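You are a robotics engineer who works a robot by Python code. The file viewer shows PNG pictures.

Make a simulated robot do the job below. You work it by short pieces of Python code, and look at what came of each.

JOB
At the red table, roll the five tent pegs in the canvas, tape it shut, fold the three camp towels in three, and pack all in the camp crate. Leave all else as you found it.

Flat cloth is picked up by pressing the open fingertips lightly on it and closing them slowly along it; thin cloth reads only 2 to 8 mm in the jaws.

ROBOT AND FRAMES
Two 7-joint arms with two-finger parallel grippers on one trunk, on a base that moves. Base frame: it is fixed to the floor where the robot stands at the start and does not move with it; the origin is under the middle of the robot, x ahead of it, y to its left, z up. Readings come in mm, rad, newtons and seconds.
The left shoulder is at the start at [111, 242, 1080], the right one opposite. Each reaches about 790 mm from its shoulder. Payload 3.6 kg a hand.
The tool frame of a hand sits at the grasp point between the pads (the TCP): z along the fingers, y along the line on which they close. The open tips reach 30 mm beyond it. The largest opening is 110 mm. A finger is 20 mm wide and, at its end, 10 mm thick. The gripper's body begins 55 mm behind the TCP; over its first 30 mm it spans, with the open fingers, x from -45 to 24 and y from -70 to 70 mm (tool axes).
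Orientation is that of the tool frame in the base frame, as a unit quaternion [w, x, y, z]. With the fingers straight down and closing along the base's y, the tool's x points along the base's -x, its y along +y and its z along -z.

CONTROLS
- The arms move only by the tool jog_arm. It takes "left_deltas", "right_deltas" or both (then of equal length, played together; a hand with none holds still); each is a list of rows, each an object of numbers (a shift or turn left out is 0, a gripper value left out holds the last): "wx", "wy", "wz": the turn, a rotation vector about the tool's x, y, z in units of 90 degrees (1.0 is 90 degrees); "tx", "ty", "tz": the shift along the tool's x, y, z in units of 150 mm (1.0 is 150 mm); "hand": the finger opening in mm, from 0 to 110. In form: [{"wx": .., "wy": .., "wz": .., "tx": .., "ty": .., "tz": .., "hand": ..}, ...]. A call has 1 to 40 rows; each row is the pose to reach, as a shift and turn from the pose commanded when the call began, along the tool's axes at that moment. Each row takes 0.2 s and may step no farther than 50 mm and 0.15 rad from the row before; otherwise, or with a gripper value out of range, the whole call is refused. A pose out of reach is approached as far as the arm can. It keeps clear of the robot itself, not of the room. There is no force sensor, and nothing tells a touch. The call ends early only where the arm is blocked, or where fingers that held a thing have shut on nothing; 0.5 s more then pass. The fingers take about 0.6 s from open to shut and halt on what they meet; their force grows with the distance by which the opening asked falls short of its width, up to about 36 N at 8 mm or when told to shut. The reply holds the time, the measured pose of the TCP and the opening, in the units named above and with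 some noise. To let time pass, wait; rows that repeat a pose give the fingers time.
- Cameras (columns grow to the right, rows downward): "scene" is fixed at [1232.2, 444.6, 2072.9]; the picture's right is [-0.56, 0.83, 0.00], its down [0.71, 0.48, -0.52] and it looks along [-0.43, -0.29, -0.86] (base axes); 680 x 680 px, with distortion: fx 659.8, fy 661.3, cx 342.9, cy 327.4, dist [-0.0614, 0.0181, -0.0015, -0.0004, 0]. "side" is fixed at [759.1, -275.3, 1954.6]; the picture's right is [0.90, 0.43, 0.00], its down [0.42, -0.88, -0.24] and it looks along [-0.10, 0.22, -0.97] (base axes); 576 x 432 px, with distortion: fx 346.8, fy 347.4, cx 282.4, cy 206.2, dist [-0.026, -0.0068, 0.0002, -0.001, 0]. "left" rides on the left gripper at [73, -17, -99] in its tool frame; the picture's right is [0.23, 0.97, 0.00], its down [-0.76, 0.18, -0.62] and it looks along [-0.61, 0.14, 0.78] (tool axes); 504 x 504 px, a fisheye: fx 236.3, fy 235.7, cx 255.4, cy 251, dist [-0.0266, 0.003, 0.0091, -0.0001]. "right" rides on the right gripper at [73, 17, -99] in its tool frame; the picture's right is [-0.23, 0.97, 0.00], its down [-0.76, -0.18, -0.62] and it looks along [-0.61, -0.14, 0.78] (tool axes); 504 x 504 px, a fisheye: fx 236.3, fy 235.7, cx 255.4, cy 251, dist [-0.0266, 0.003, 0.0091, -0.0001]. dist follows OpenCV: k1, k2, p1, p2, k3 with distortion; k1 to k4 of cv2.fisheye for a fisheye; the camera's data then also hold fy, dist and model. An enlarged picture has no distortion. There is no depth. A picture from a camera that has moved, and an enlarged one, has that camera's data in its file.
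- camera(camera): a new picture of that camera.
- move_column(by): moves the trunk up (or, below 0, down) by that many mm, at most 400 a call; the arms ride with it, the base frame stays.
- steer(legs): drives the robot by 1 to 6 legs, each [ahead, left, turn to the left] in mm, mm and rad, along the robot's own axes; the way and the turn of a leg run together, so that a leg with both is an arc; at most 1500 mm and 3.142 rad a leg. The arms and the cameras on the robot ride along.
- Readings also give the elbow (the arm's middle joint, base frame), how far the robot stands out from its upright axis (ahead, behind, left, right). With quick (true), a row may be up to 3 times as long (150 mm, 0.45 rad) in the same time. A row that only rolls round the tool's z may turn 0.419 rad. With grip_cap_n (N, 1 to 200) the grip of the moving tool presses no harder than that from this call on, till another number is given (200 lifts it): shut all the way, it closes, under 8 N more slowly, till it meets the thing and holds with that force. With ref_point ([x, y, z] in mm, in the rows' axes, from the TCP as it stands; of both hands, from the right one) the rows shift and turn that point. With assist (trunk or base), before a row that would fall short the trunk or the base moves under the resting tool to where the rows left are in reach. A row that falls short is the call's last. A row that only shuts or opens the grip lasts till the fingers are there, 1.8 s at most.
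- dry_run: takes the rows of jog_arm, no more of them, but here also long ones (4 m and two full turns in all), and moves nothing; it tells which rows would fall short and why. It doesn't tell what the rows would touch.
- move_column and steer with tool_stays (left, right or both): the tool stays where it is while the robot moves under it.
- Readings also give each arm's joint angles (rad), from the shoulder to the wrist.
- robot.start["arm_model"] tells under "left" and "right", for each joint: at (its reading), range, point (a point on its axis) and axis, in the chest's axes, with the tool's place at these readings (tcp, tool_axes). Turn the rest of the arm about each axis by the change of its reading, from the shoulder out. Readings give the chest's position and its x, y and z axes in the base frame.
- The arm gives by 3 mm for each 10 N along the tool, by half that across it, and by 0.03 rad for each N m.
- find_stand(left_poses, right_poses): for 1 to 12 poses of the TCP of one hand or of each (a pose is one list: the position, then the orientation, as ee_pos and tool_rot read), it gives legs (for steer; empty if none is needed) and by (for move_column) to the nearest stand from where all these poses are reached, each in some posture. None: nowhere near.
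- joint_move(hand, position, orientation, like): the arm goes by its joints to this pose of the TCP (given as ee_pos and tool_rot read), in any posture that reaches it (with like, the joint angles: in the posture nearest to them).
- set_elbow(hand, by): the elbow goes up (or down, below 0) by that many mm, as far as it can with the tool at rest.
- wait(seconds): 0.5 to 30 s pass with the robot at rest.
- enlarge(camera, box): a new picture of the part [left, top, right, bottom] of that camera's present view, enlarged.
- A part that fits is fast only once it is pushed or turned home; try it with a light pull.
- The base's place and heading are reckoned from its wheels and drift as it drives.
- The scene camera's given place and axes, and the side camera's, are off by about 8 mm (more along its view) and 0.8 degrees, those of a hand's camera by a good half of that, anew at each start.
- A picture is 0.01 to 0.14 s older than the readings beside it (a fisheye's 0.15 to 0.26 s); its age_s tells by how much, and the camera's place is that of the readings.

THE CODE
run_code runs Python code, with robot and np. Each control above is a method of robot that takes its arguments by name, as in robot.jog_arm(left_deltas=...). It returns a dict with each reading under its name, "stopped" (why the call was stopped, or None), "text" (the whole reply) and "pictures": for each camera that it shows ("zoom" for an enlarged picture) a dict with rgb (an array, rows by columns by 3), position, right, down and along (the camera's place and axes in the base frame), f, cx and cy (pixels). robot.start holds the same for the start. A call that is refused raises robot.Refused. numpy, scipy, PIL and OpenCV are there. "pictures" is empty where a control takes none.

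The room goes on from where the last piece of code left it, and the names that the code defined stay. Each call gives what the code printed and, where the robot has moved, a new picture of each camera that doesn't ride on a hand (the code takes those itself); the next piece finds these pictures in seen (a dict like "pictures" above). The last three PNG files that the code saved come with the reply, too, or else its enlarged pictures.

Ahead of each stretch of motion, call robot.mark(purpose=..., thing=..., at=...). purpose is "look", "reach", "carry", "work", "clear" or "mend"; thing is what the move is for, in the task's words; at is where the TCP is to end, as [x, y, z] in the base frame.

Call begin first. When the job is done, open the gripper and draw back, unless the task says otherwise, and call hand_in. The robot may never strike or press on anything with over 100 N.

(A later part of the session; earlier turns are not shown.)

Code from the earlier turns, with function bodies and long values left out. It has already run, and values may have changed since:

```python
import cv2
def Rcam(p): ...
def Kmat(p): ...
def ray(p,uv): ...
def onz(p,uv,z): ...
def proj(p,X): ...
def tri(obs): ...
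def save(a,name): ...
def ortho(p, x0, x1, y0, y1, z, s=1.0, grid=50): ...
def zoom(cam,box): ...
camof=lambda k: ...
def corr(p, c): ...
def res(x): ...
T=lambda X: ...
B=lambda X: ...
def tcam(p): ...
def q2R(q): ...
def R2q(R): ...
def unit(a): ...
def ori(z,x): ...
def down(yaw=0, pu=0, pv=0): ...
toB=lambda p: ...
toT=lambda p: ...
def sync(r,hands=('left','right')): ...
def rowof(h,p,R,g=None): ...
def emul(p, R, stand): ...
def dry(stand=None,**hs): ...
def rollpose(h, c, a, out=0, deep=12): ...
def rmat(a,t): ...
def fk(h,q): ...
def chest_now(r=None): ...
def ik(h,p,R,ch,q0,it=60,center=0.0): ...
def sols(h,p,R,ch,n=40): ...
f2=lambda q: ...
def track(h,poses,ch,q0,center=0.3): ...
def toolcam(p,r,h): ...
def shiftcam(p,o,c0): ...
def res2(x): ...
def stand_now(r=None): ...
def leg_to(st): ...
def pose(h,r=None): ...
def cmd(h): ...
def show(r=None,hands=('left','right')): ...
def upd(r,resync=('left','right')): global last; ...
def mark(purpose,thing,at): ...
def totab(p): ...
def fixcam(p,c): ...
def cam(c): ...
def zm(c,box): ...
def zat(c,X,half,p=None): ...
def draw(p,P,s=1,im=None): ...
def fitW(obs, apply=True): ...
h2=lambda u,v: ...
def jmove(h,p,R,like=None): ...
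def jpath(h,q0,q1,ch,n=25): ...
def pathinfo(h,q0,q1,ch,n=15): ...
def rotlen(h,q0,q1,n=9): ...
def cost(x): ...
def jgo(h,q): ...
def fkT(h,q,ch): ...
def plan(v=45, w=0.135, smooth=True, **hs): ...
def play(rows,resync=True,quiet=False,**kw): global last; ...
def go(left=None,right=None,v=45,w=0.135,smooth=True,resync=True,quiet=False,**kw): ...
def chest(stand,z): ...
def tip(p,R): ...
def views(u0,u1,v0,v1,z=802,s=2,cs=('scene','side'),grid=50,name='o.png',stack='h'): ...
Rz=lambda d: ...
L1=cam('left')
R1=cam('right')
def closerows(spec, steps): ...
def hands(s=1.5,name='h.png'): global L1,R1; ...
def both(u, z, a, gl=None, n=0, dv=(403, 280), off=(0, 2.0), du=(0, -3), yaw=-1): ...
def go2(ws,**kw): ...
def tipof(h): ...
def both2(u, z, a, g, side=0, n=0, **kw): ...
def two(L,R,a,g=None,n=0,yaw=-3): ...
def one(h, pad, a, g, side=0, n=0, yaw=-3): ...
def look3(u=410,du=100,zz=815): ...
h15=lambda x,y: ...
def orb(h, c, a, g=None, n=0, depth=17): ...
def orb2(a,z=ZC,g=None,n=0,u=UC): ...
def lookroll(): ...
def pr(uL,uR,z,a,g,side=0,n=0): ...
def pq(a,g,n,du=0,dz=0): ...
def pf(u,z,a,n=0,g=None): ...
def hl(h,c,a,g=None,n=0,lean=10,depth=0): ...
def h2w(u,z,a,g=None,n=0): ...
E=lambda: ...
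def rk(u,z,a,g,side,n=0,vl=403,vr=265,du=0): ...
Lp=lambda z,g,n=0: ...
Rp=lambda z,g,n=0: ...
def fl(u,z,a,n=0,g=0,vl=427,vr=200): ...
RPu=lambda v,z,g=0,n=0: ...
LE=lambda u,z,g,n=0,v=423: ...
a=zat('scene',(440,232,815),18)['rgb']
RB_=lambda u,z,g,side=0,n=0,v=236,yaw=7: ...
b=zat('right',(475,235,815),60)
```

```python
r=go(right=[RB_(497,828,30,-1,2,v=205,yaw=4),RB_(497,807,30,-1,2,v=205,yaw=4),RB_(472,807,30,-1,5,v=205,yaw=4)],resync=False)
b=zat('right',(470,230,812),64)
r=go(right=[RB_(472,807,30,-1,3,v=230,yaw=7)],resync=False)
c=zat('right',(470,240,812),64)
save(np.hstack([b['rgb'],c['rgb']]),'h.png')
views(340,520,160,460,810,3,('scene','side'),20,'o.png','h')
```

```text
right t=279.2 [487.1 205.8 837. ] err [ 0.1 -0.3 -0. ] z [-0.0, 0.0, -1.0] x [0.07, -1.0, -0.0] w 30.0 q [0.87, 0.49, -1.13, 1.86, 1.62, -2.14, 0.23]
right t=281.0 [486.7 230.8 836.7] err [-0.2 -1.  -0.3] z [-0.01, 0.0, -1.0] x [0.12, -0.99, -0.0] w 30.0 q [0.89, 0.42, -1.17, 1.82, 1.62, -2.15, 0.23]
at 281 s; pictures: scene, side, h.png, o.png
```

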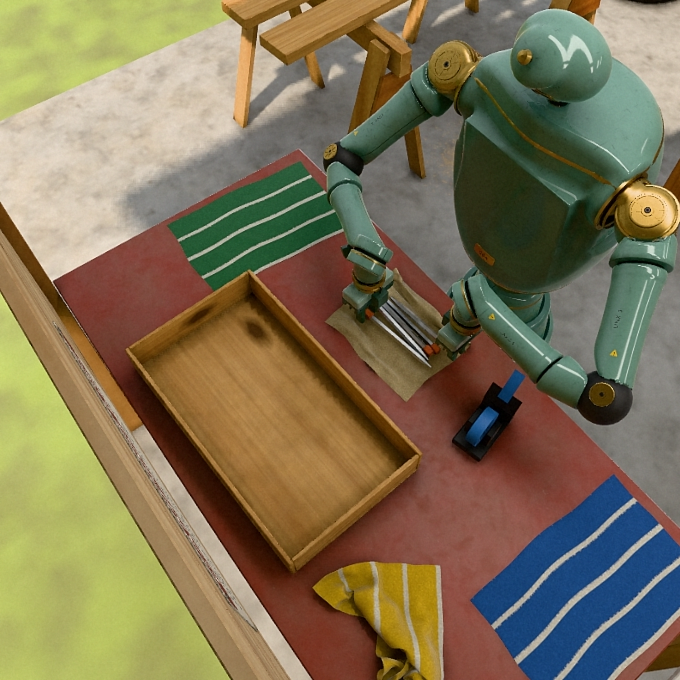

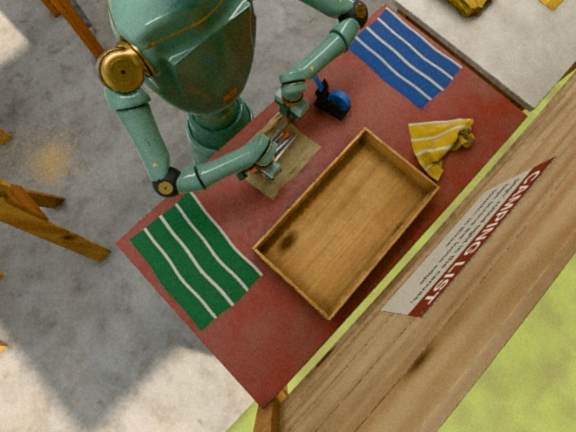

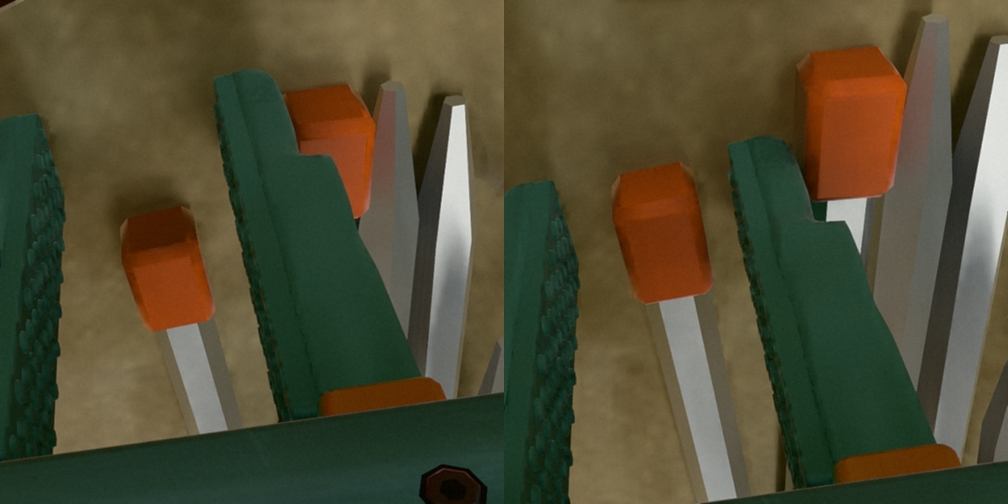

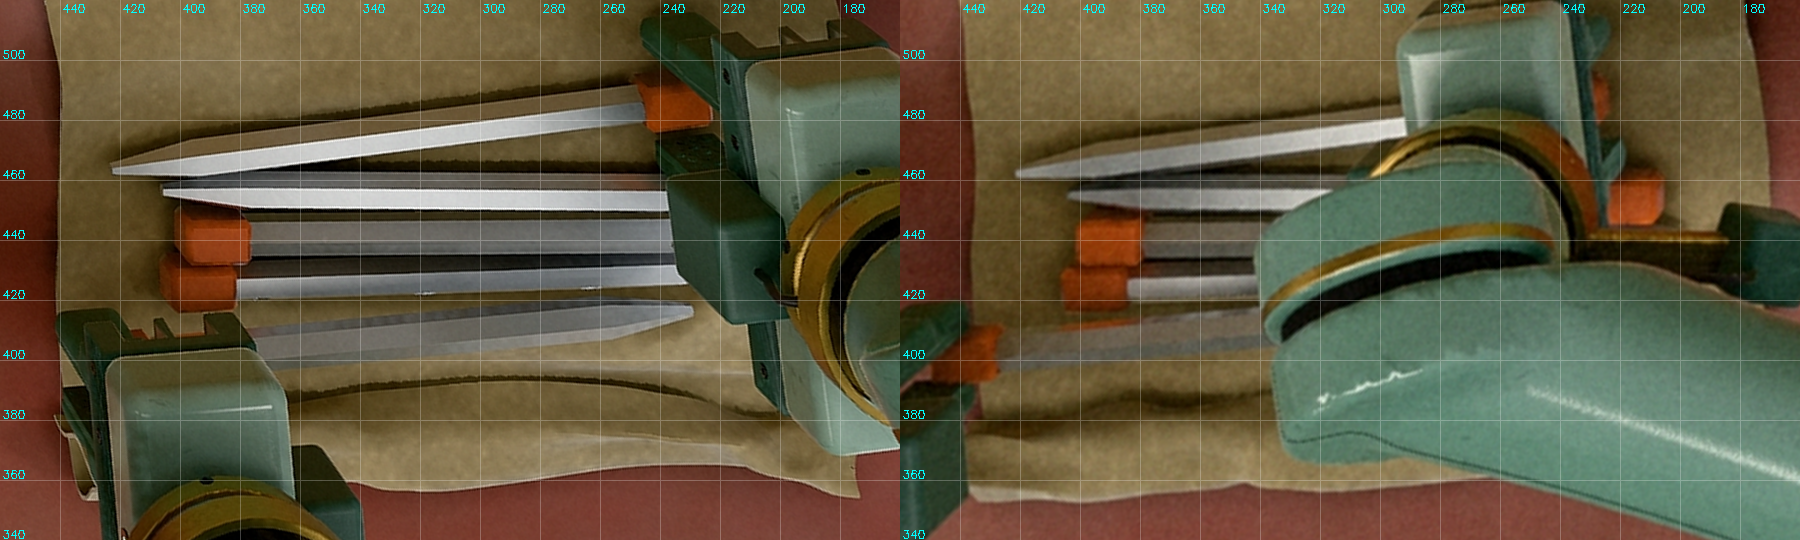

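```python
r=go(right=[RB_(483.5,809.5,20,0,2,v=232,yaw=7)],resync=False,quiet=True)
p,R=cmd('right'); r=play({'right':[(p,R,0.)]},resync=False)
mark('carry','front tent peg',RB_(442,821,0,v=215)[0])
r=go(right=[RB_(483,830,0,0,2,v=228,yaw=7),RB_(443,831,0,0,3,v=215,yaw=-2),RB_(442,822.5,0,0,2,v=215,yaw=-2)],resync=False)
hands()
views(340,520,160,460,818,3,('scene','side'),20,'o.png','h')
```

```text
right t=282.5 [483.4 231.6 840.1] err [-0.1 -0.4  0.6] z [0.0, -0.01, -1.0] x [0.12, -0.99, 0.01] w 13.9 q [0.9, 0.43, -1.18, 1.84, 1.62, -2.17, 0.26]
right t=284.3 [441.5 214.2 853.9] err [-0.5 -0.8  1.4] z [-0.0, 0.0, -1.0] x [-0.03, -1.0, -0.0] w 13.9 q [0.88, 0.53, -1.22, 2.04, 1.68, -2.19, 0.54]
at 284 s; pictures: scene, side, h.png, o.png
```

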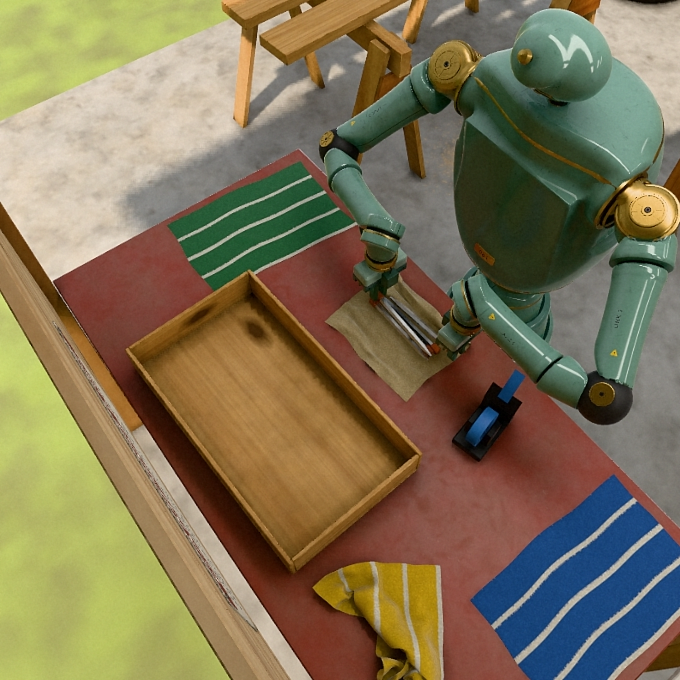

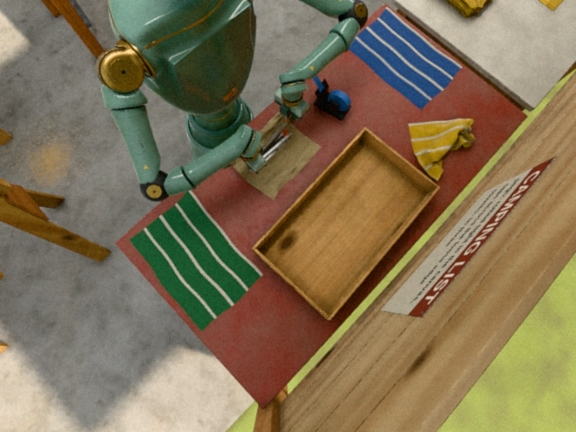

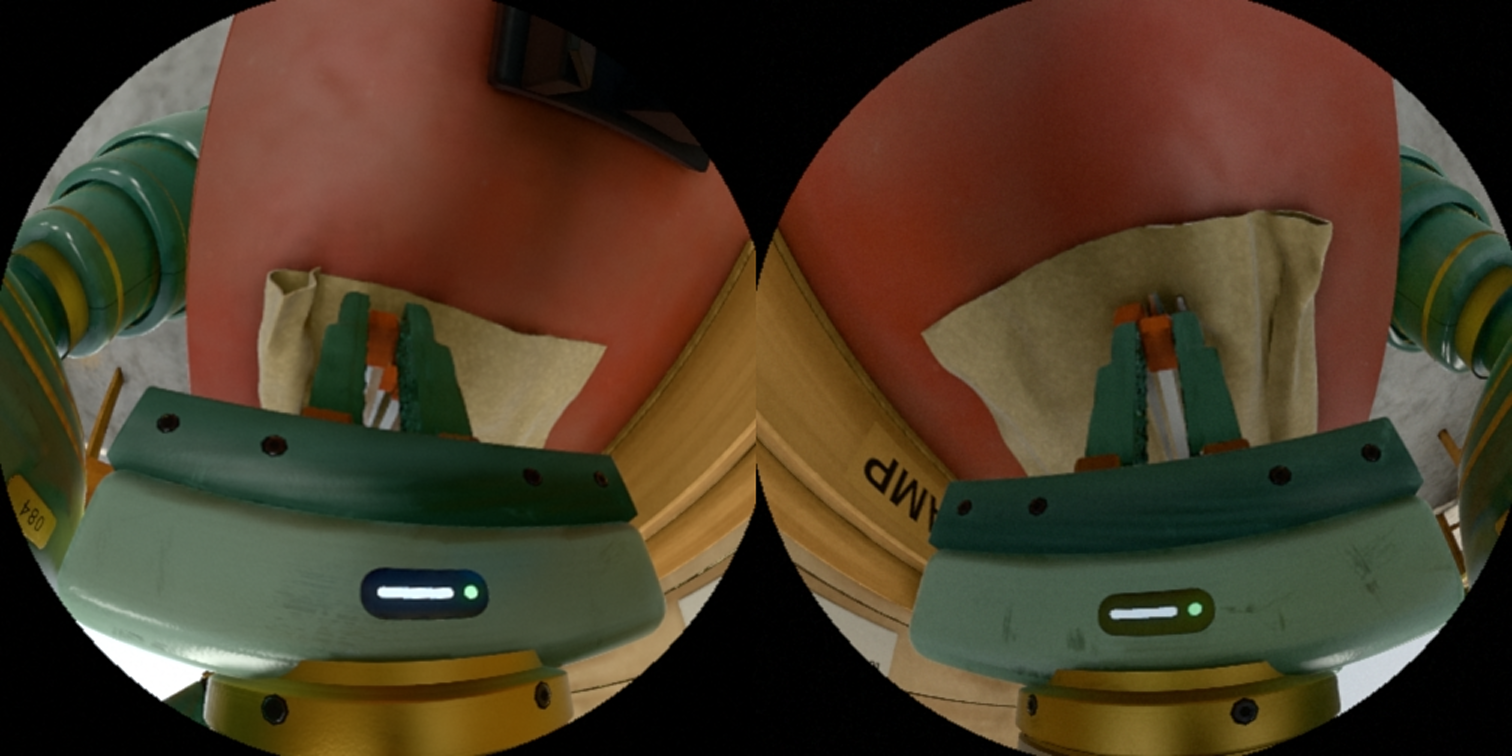

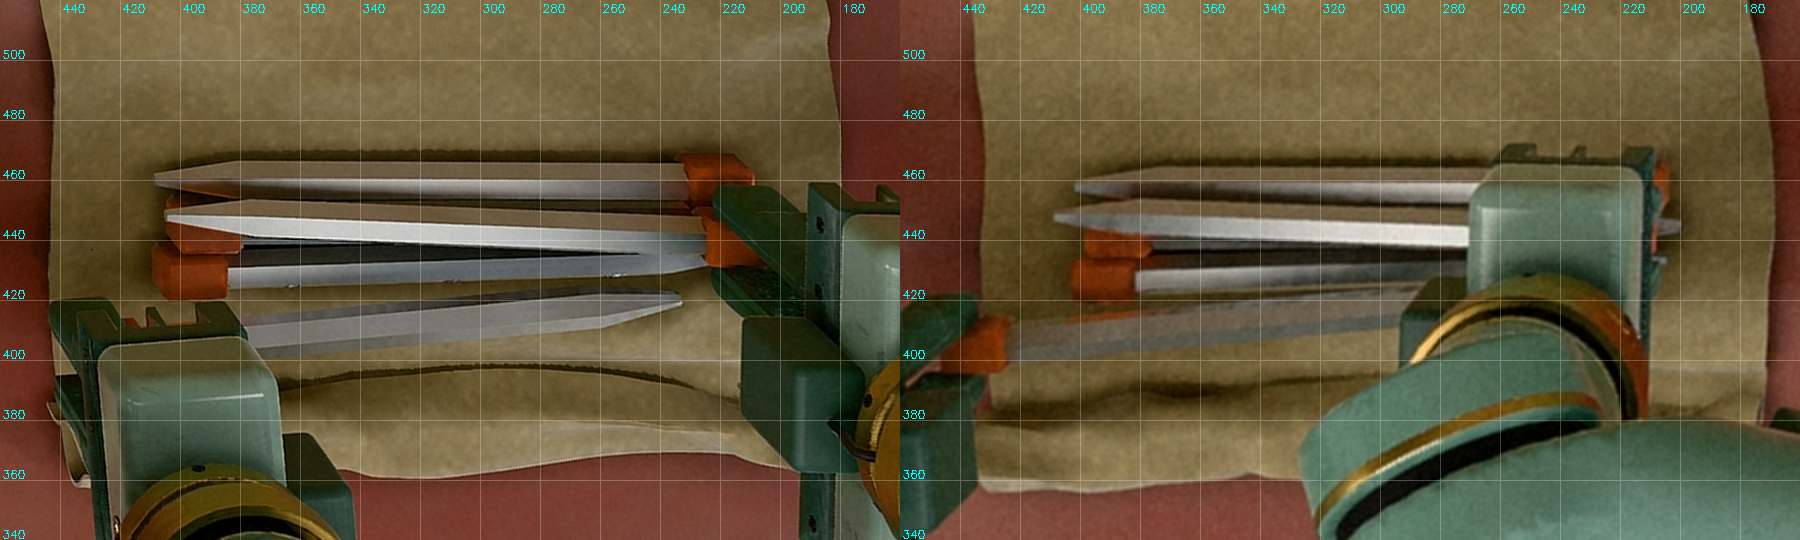

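```python
show()
hands()
save(L1['rgb'],'L.png'); save(R1['rgb'],'R.png')
save(cam('side')['rgb'],'S.png')
```

```text
left t=284.3 [407.1 439.7 859.8] err [-0.9 -0.3 -0.2] z [0.0, -0.0, -1.0] x [-0.08, 1.0, -0.0] w 13.9 q [1.2, 0.65, -1.61, 2.2, 1.63, -1.85, 0.67]
right t=284.3 [441.5 214.2 853.9] err [-0.5 -0.8  1.4] z [-0.0, 0.0, -1.0] x [-0.03, -1.0, -0.0] w 13.9 q [0.88, 0.53, -1.22, 2.04, 1.68, -2.19, 0.54]
at 284 s; pictures: L.png, R.png, S.png
```

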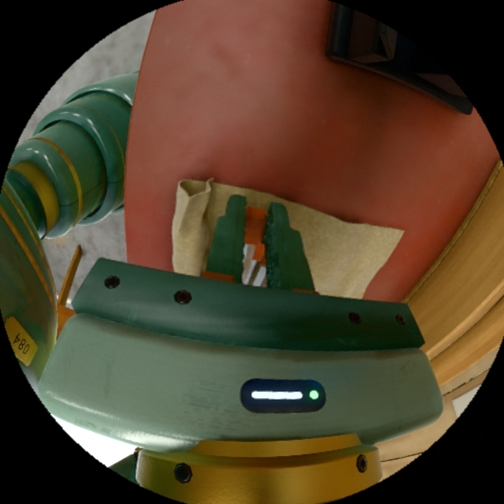

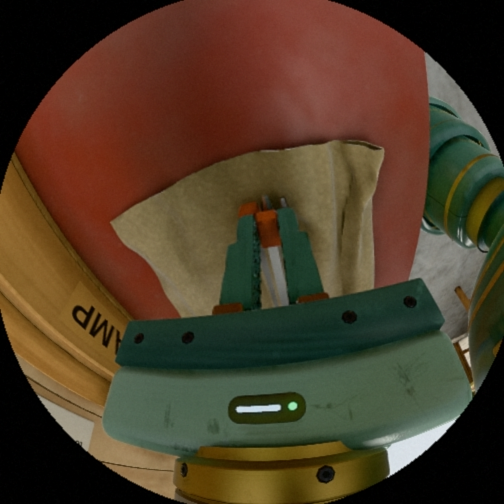

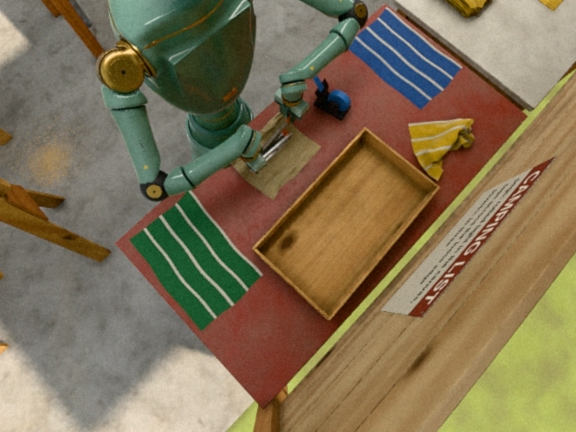

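```python
look3(440,100,815)
```

```text
at 284 s; pictures: h.png, o.png, z.png
```

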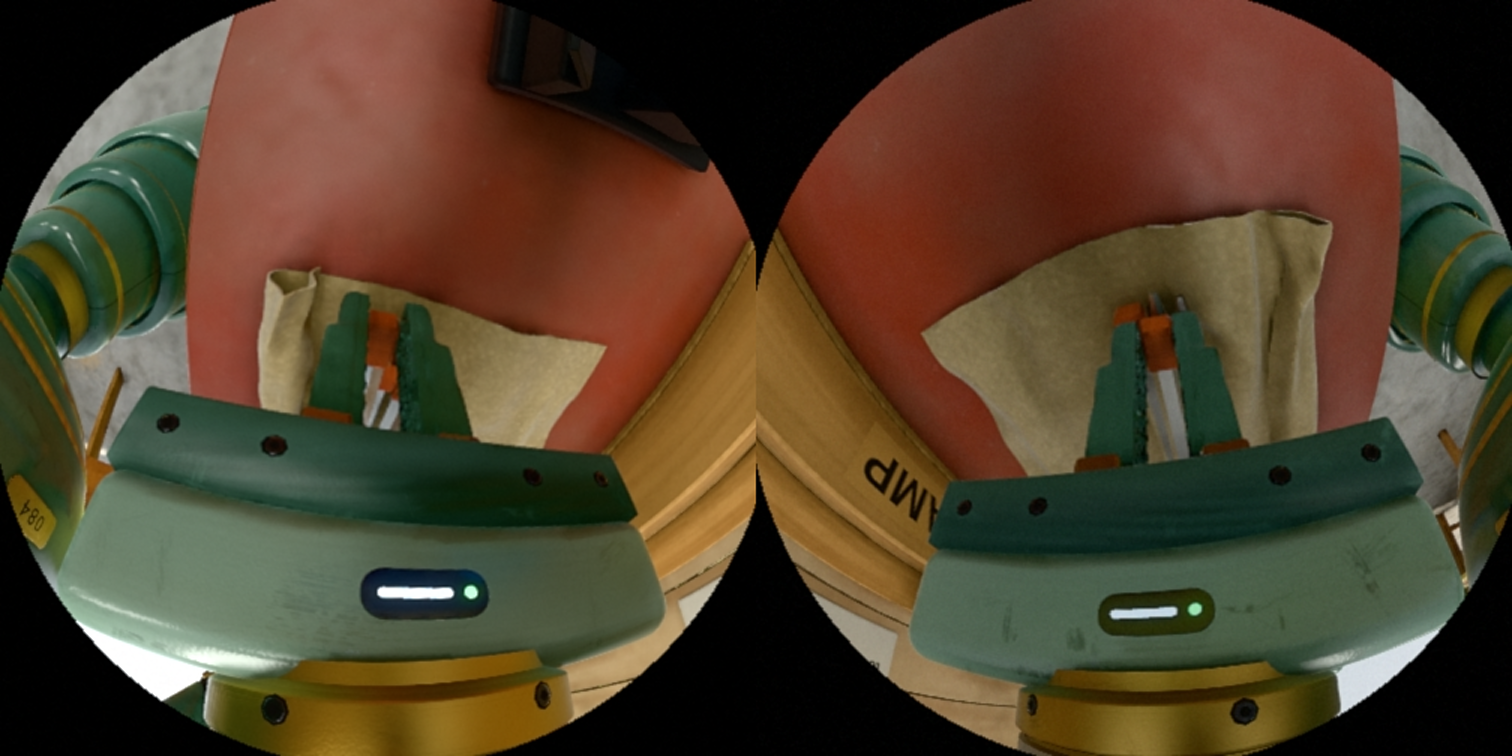

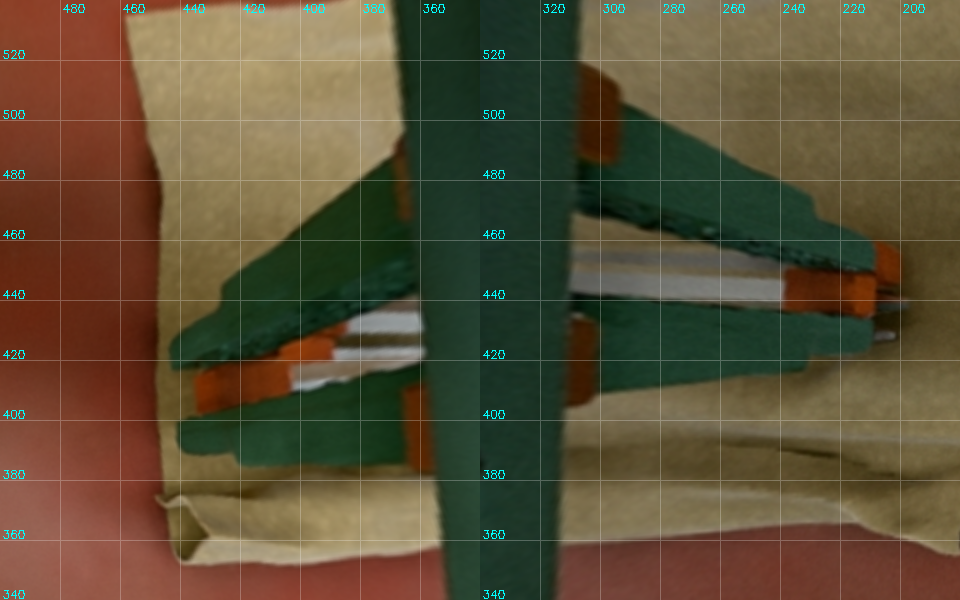

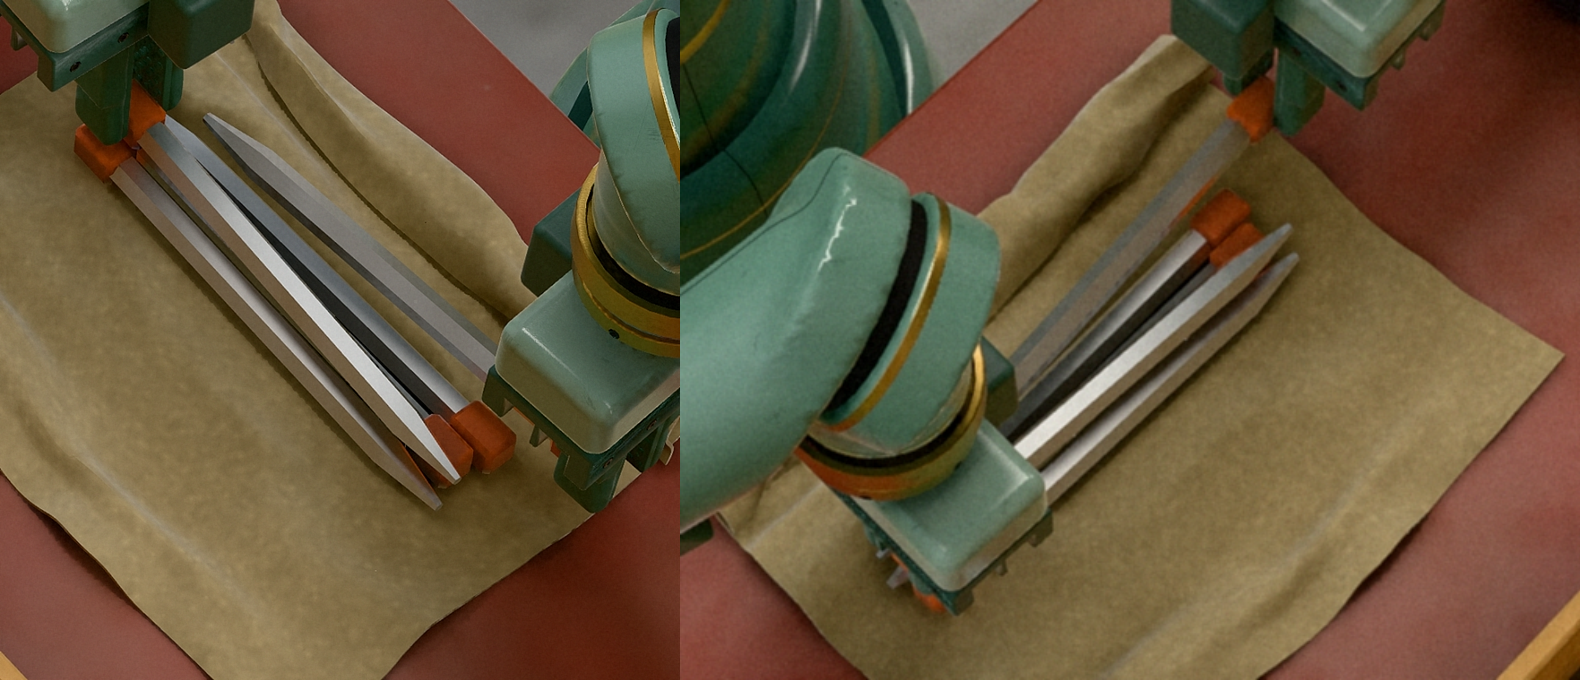

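```python
mark('clear','tent peg',(445,205,885))
go(right=[RB_(442,822.5,19,0,3,v=215,yaw=-2),RB_(442,840,19,0,2,v=215,yaw=-2),RB_(455,860,30,0,1,v=205,yaw=-1)],resync=False,smooth=False)
mark('carry','tent peg',(429,423,860))
go(left=[one('left',(410,436,838),0,0,0,1,yaw=3.5),one('left',(426,425,838),0,0,0,2,yaw=0.5),one('left',(428,423,830),0,0,0,2,yaw=0)],resync=False)
look3(440,100,822)
```

```text
right t=286.4 [454.  204.4 890.2] err [-1.  -0.6  0.2] z [0.0, 0.0, -1.0] x [-0.02, -1.0, -0.0] w 30.4 q [0.99, 0.57, -1.21, 2.08, 1.82, -2.23, 0.57]
left t=287.9 [427.  422.7 859.6] err [-1.  -0.3 -0.4] z [0.0, 0.0, -1.0] x [-0.0, 1.0, 0.0] w 13.9 q [1.2, 0.58, -1.58, 2.1, 1.66, -1.87, 0.57]
at 288 s; pictures: scene, side, h.png, o.png, z.png
```

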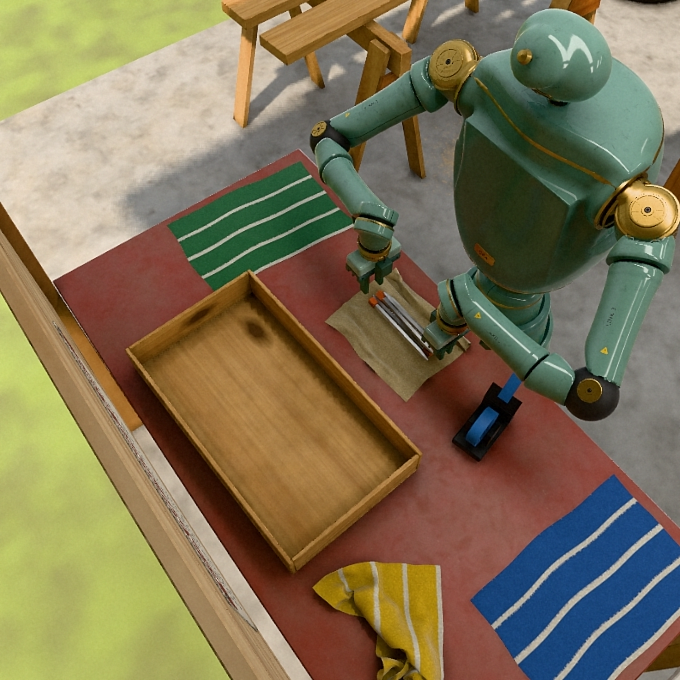

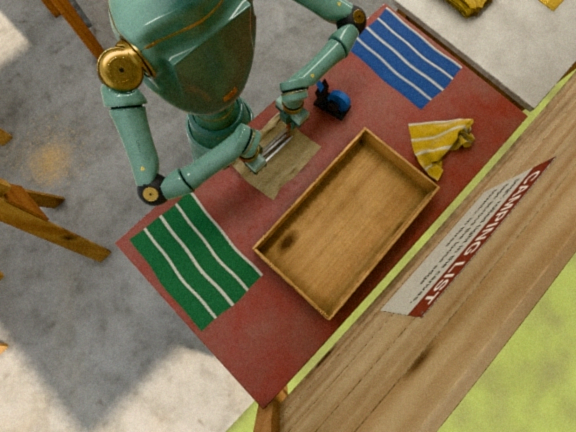

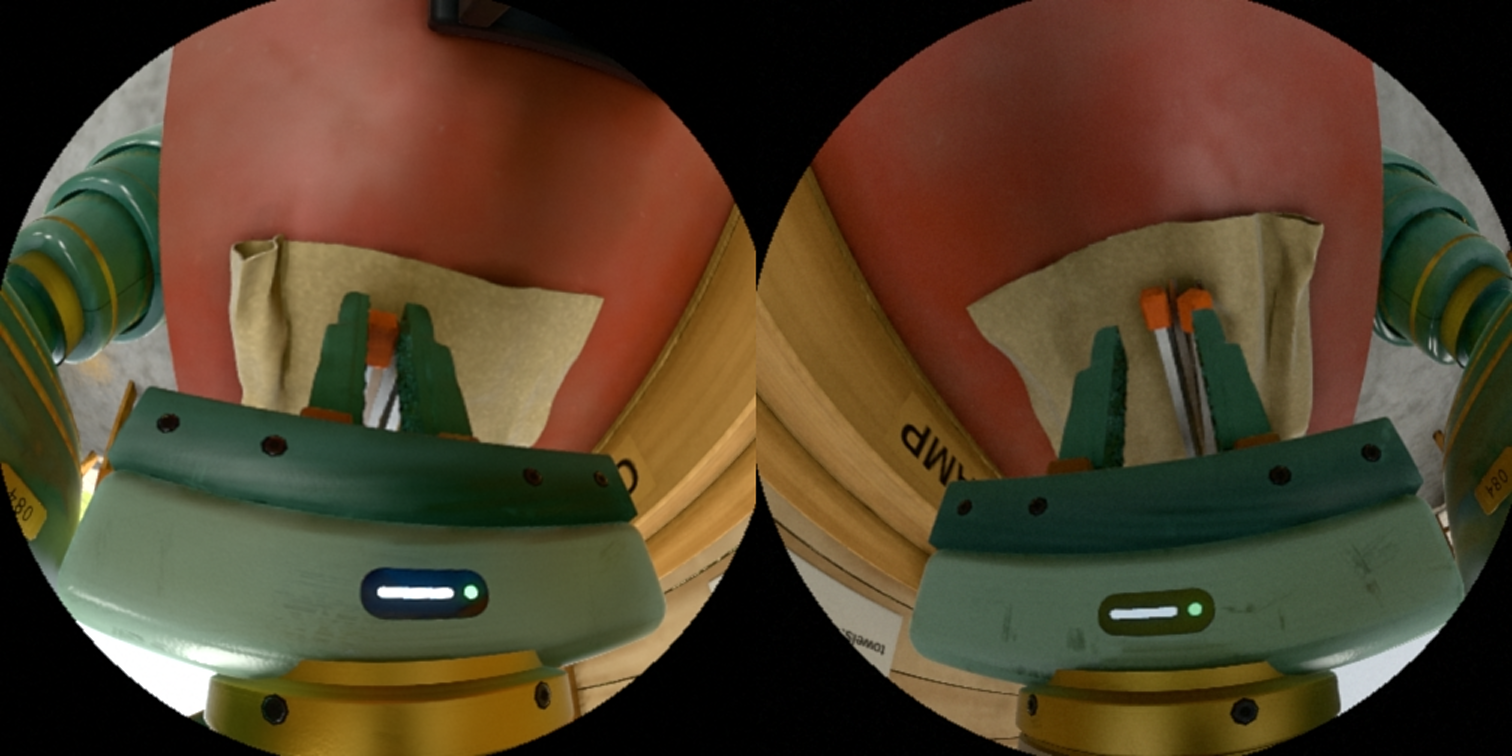

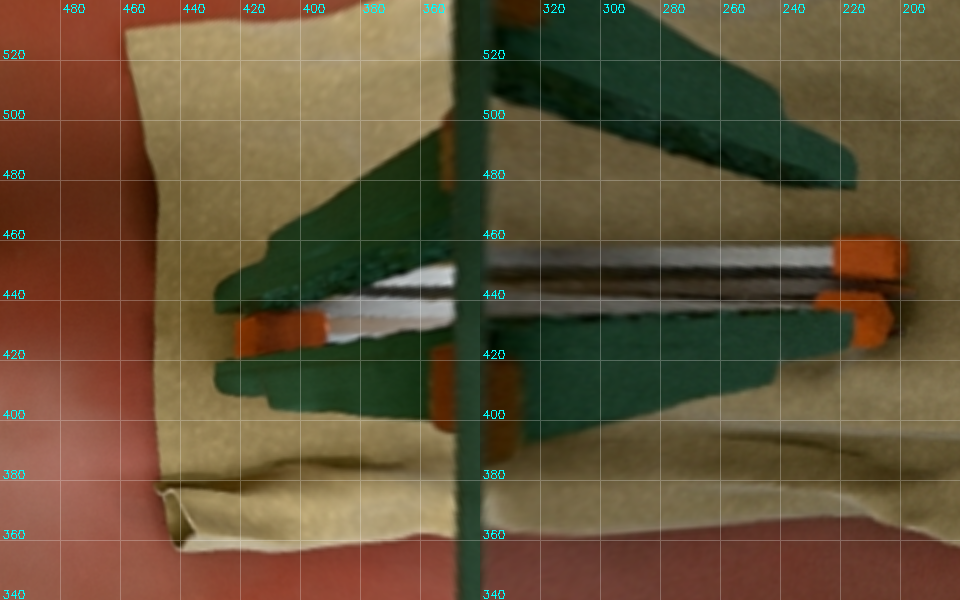

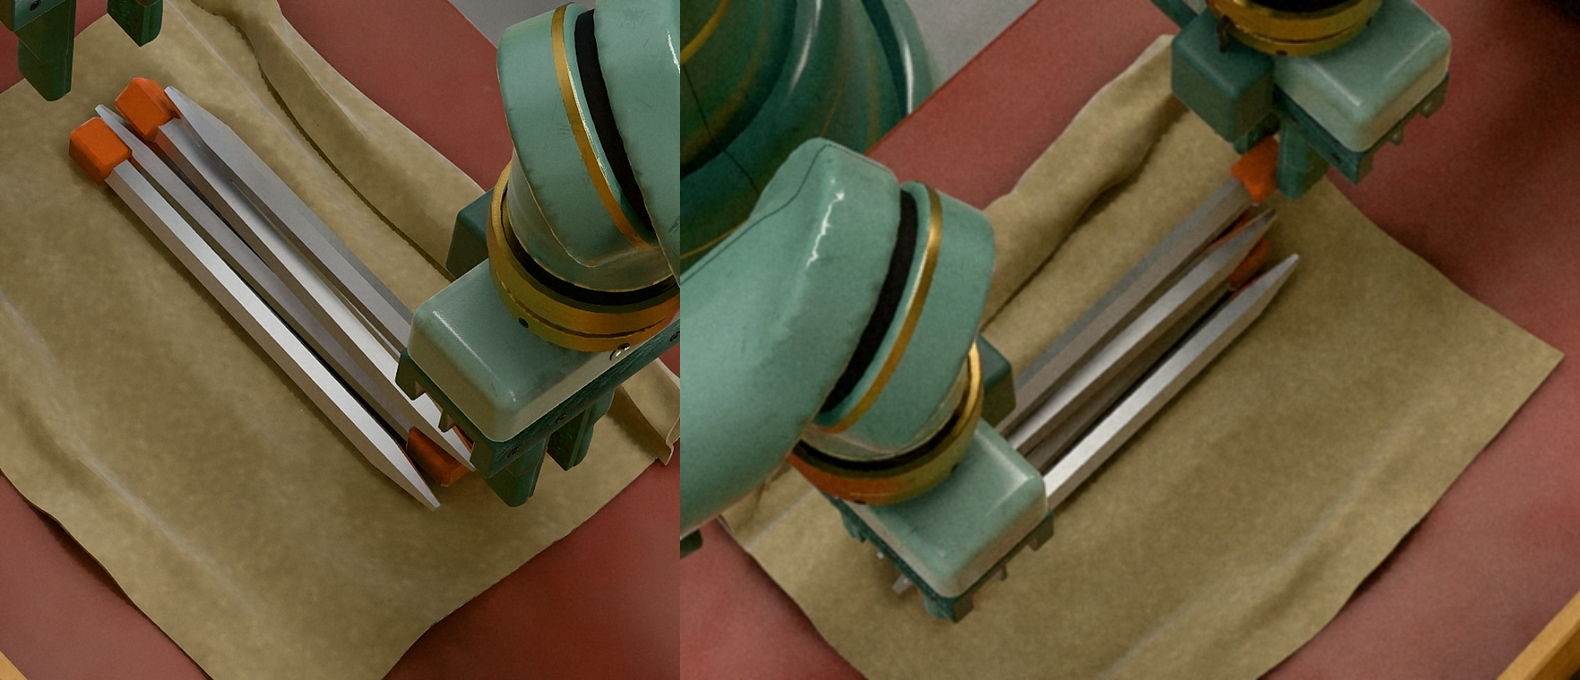

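```python
ZS=zat('scene',(440,335,815),55); ZD=zat('side',(440,335,815),48)
k=680/ZD['rgb'].shape[0]
print(ZS['rgb'].shape,ZD['rgb'].shape)
sd=lambda x,y:((x-680+0.5)/k-0.5,(y+0.5)/k-0.5)
print('Atip',tri([(ZS,(437,505)),(ZD,sd(1297,256))]))
print('Btip',tri([(ZS,(474,468)),(ZD,sd(1274,210))]))
for n,px,z in [('Etip',(168,87),836),('Ctip',(99,106),806),('Ahead',(98,142),816),('Bhead',(143,103),826),('Chead',(432,450),816)]:
    print(n,onz(ZS,px,z).round(1))
for n,px,z in [('Ahead',h2(1154,305) if 0 else None,816)]: pass
save(np.hstack([ortho(ZS,400,490,180,440,816,5,10)]),'a.png')
save(np.hstack([ortho(ZD,400,490,180,440,816,5,10)]),'b.png')
save(np.hstack([ortho(R1,400,490,180,440,816,5,10)]),'c.png')
```

```text
(680, 680, 3) (435, 576, 3)
Atip (array([456. , 405.1, 814.6]), [1.0, 1.0])
Btip (array([441.8, 406.8, 829.2]), [1.8, 1.8])
Etip [430.2 221.7 836. ]
Ctip [441.9 198.  806. ]
Ahead [456.8 215.2 816. ]
Bhead [437.3 216.7 826. ]
Chead [444.6 387.9 816. ]
at 288 s; pictures: a.png, b.png, c.png
```

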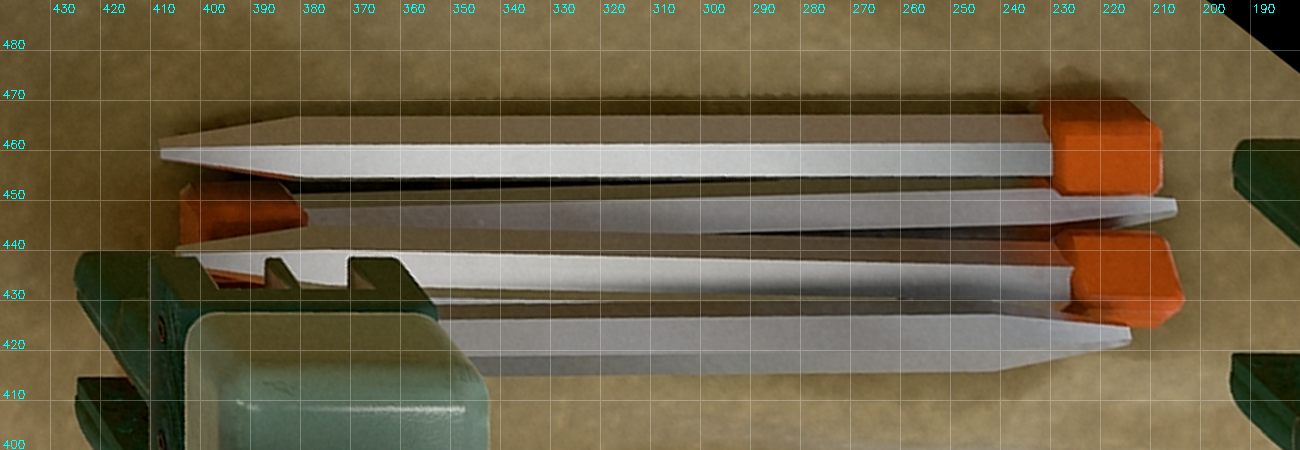

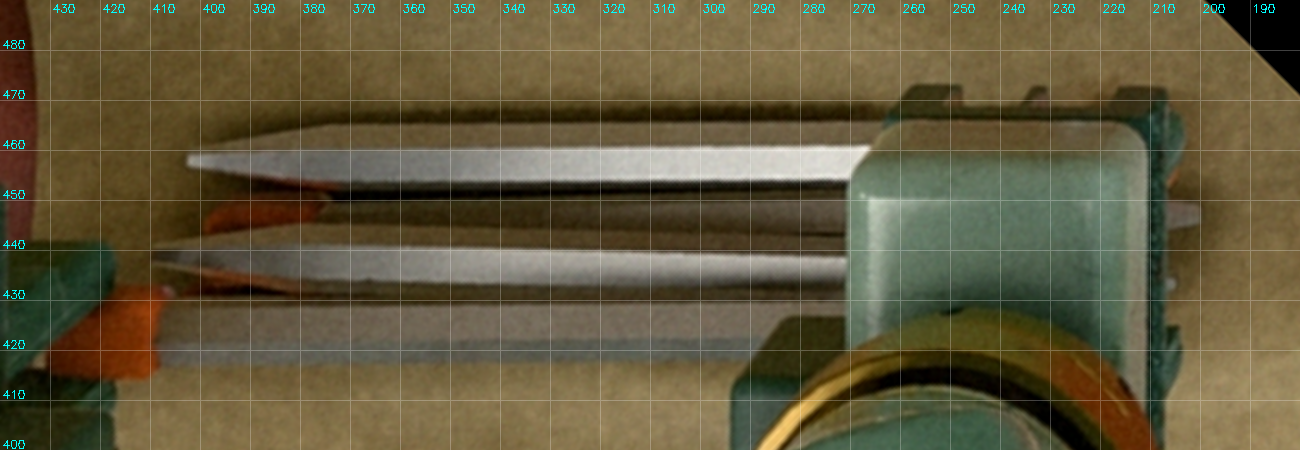

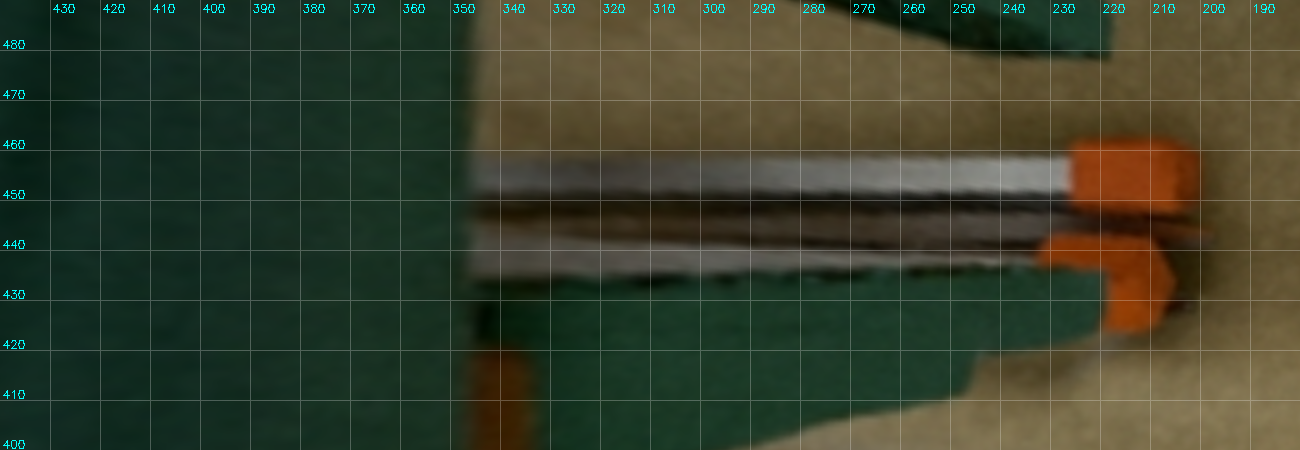

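```python
mark('carry','tent peg',(451,428,846))
go(left=[one('left',(434,424,840),0,0,0,1,yaw=0),one('left',(450,427,838),0,0,0,1,yaw=-0.9),one('left',(451,428,817),0,0,0,3,yaw=-0.9)],resync=False)
print(E())
look3(440,100,822)
```

```text
left t=289.5 [450.1 428.1 846.9] err [-0.9  0.1 -0.1] z [0.0, 0.0, -1.0] x [0.01, 1.0, 0.0] w 13.9 q [1.18, 0.59, -1.56, 2.02, 1.63, -1.83, 0.44]
[-0.1, 0.2]
at 290 s; pictures: scene, side, h.png, o.png, z.png
```

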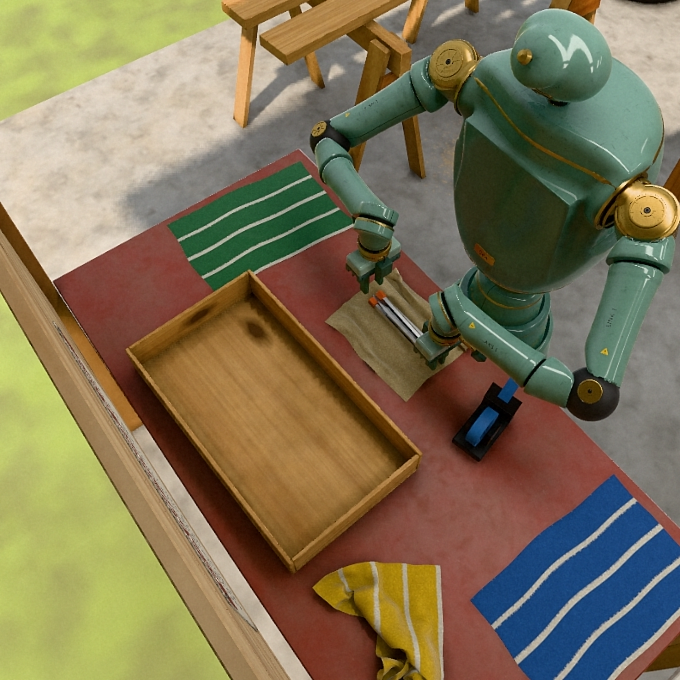

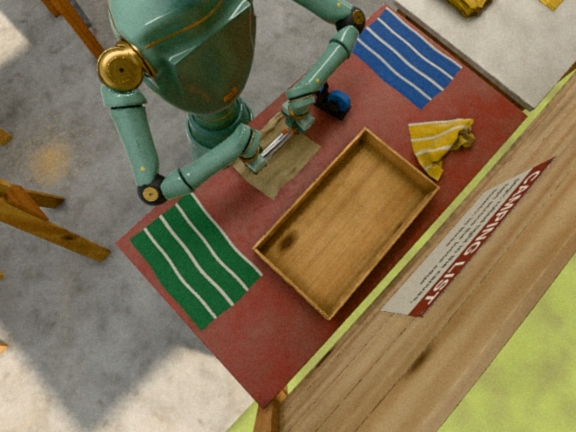

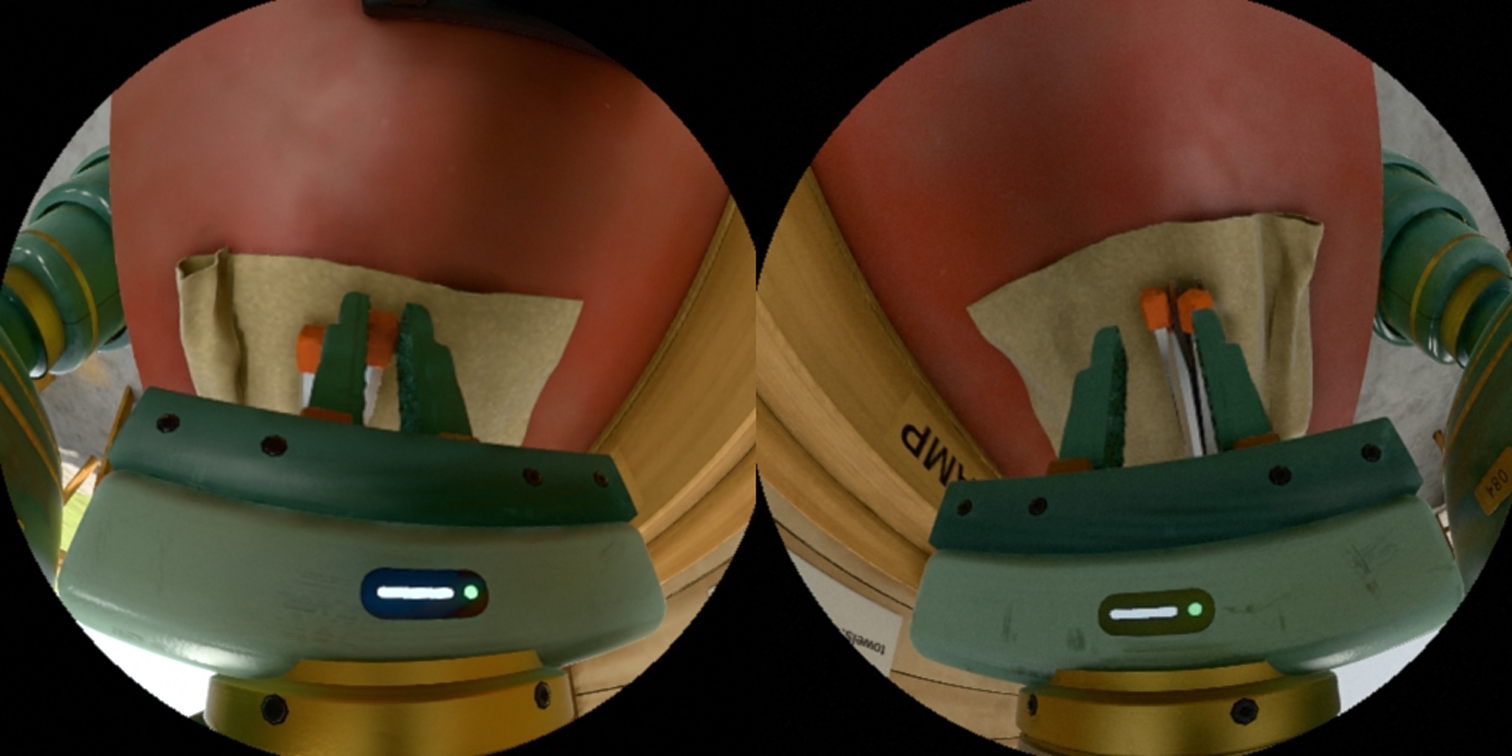

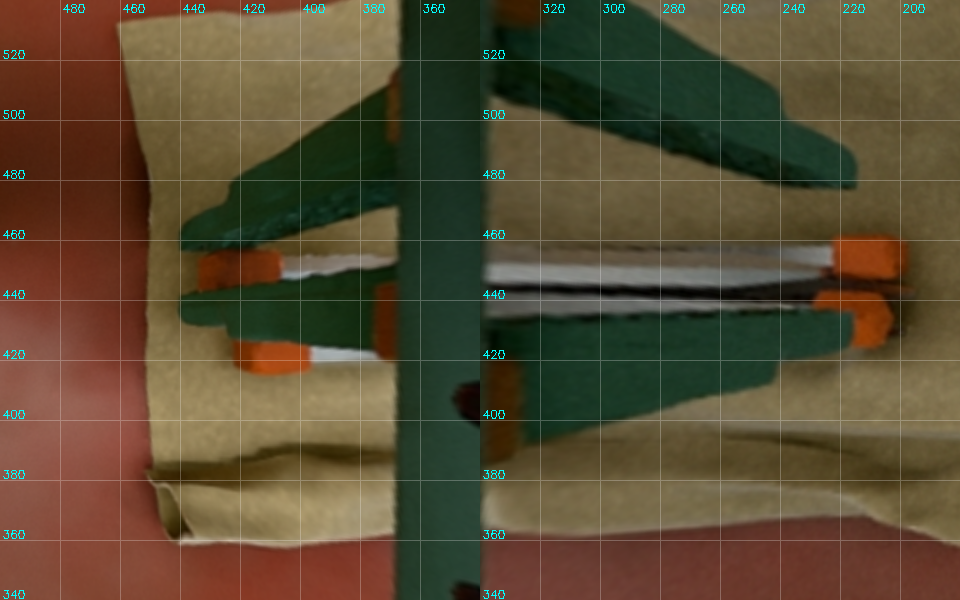

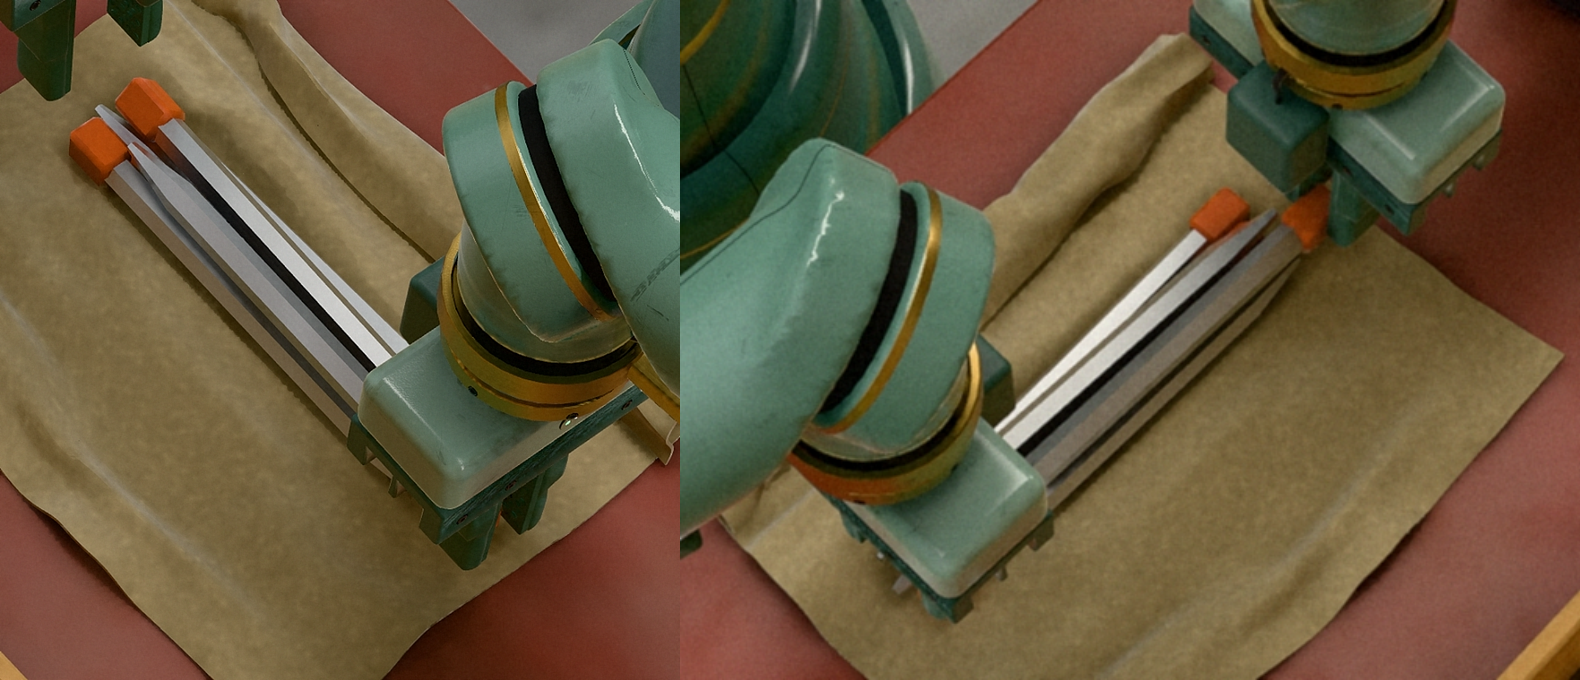

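```python
save(np.hstack([ortho(L1,470,600,360,480,800,5,10),ortho(R1,470,600,160,280,804,5,10)]),'a.png')
views(330,600,160,480,802,2.5,grid=20,name='b.png')
```

```text
at 290 s; pictures: a.png, b.png
```

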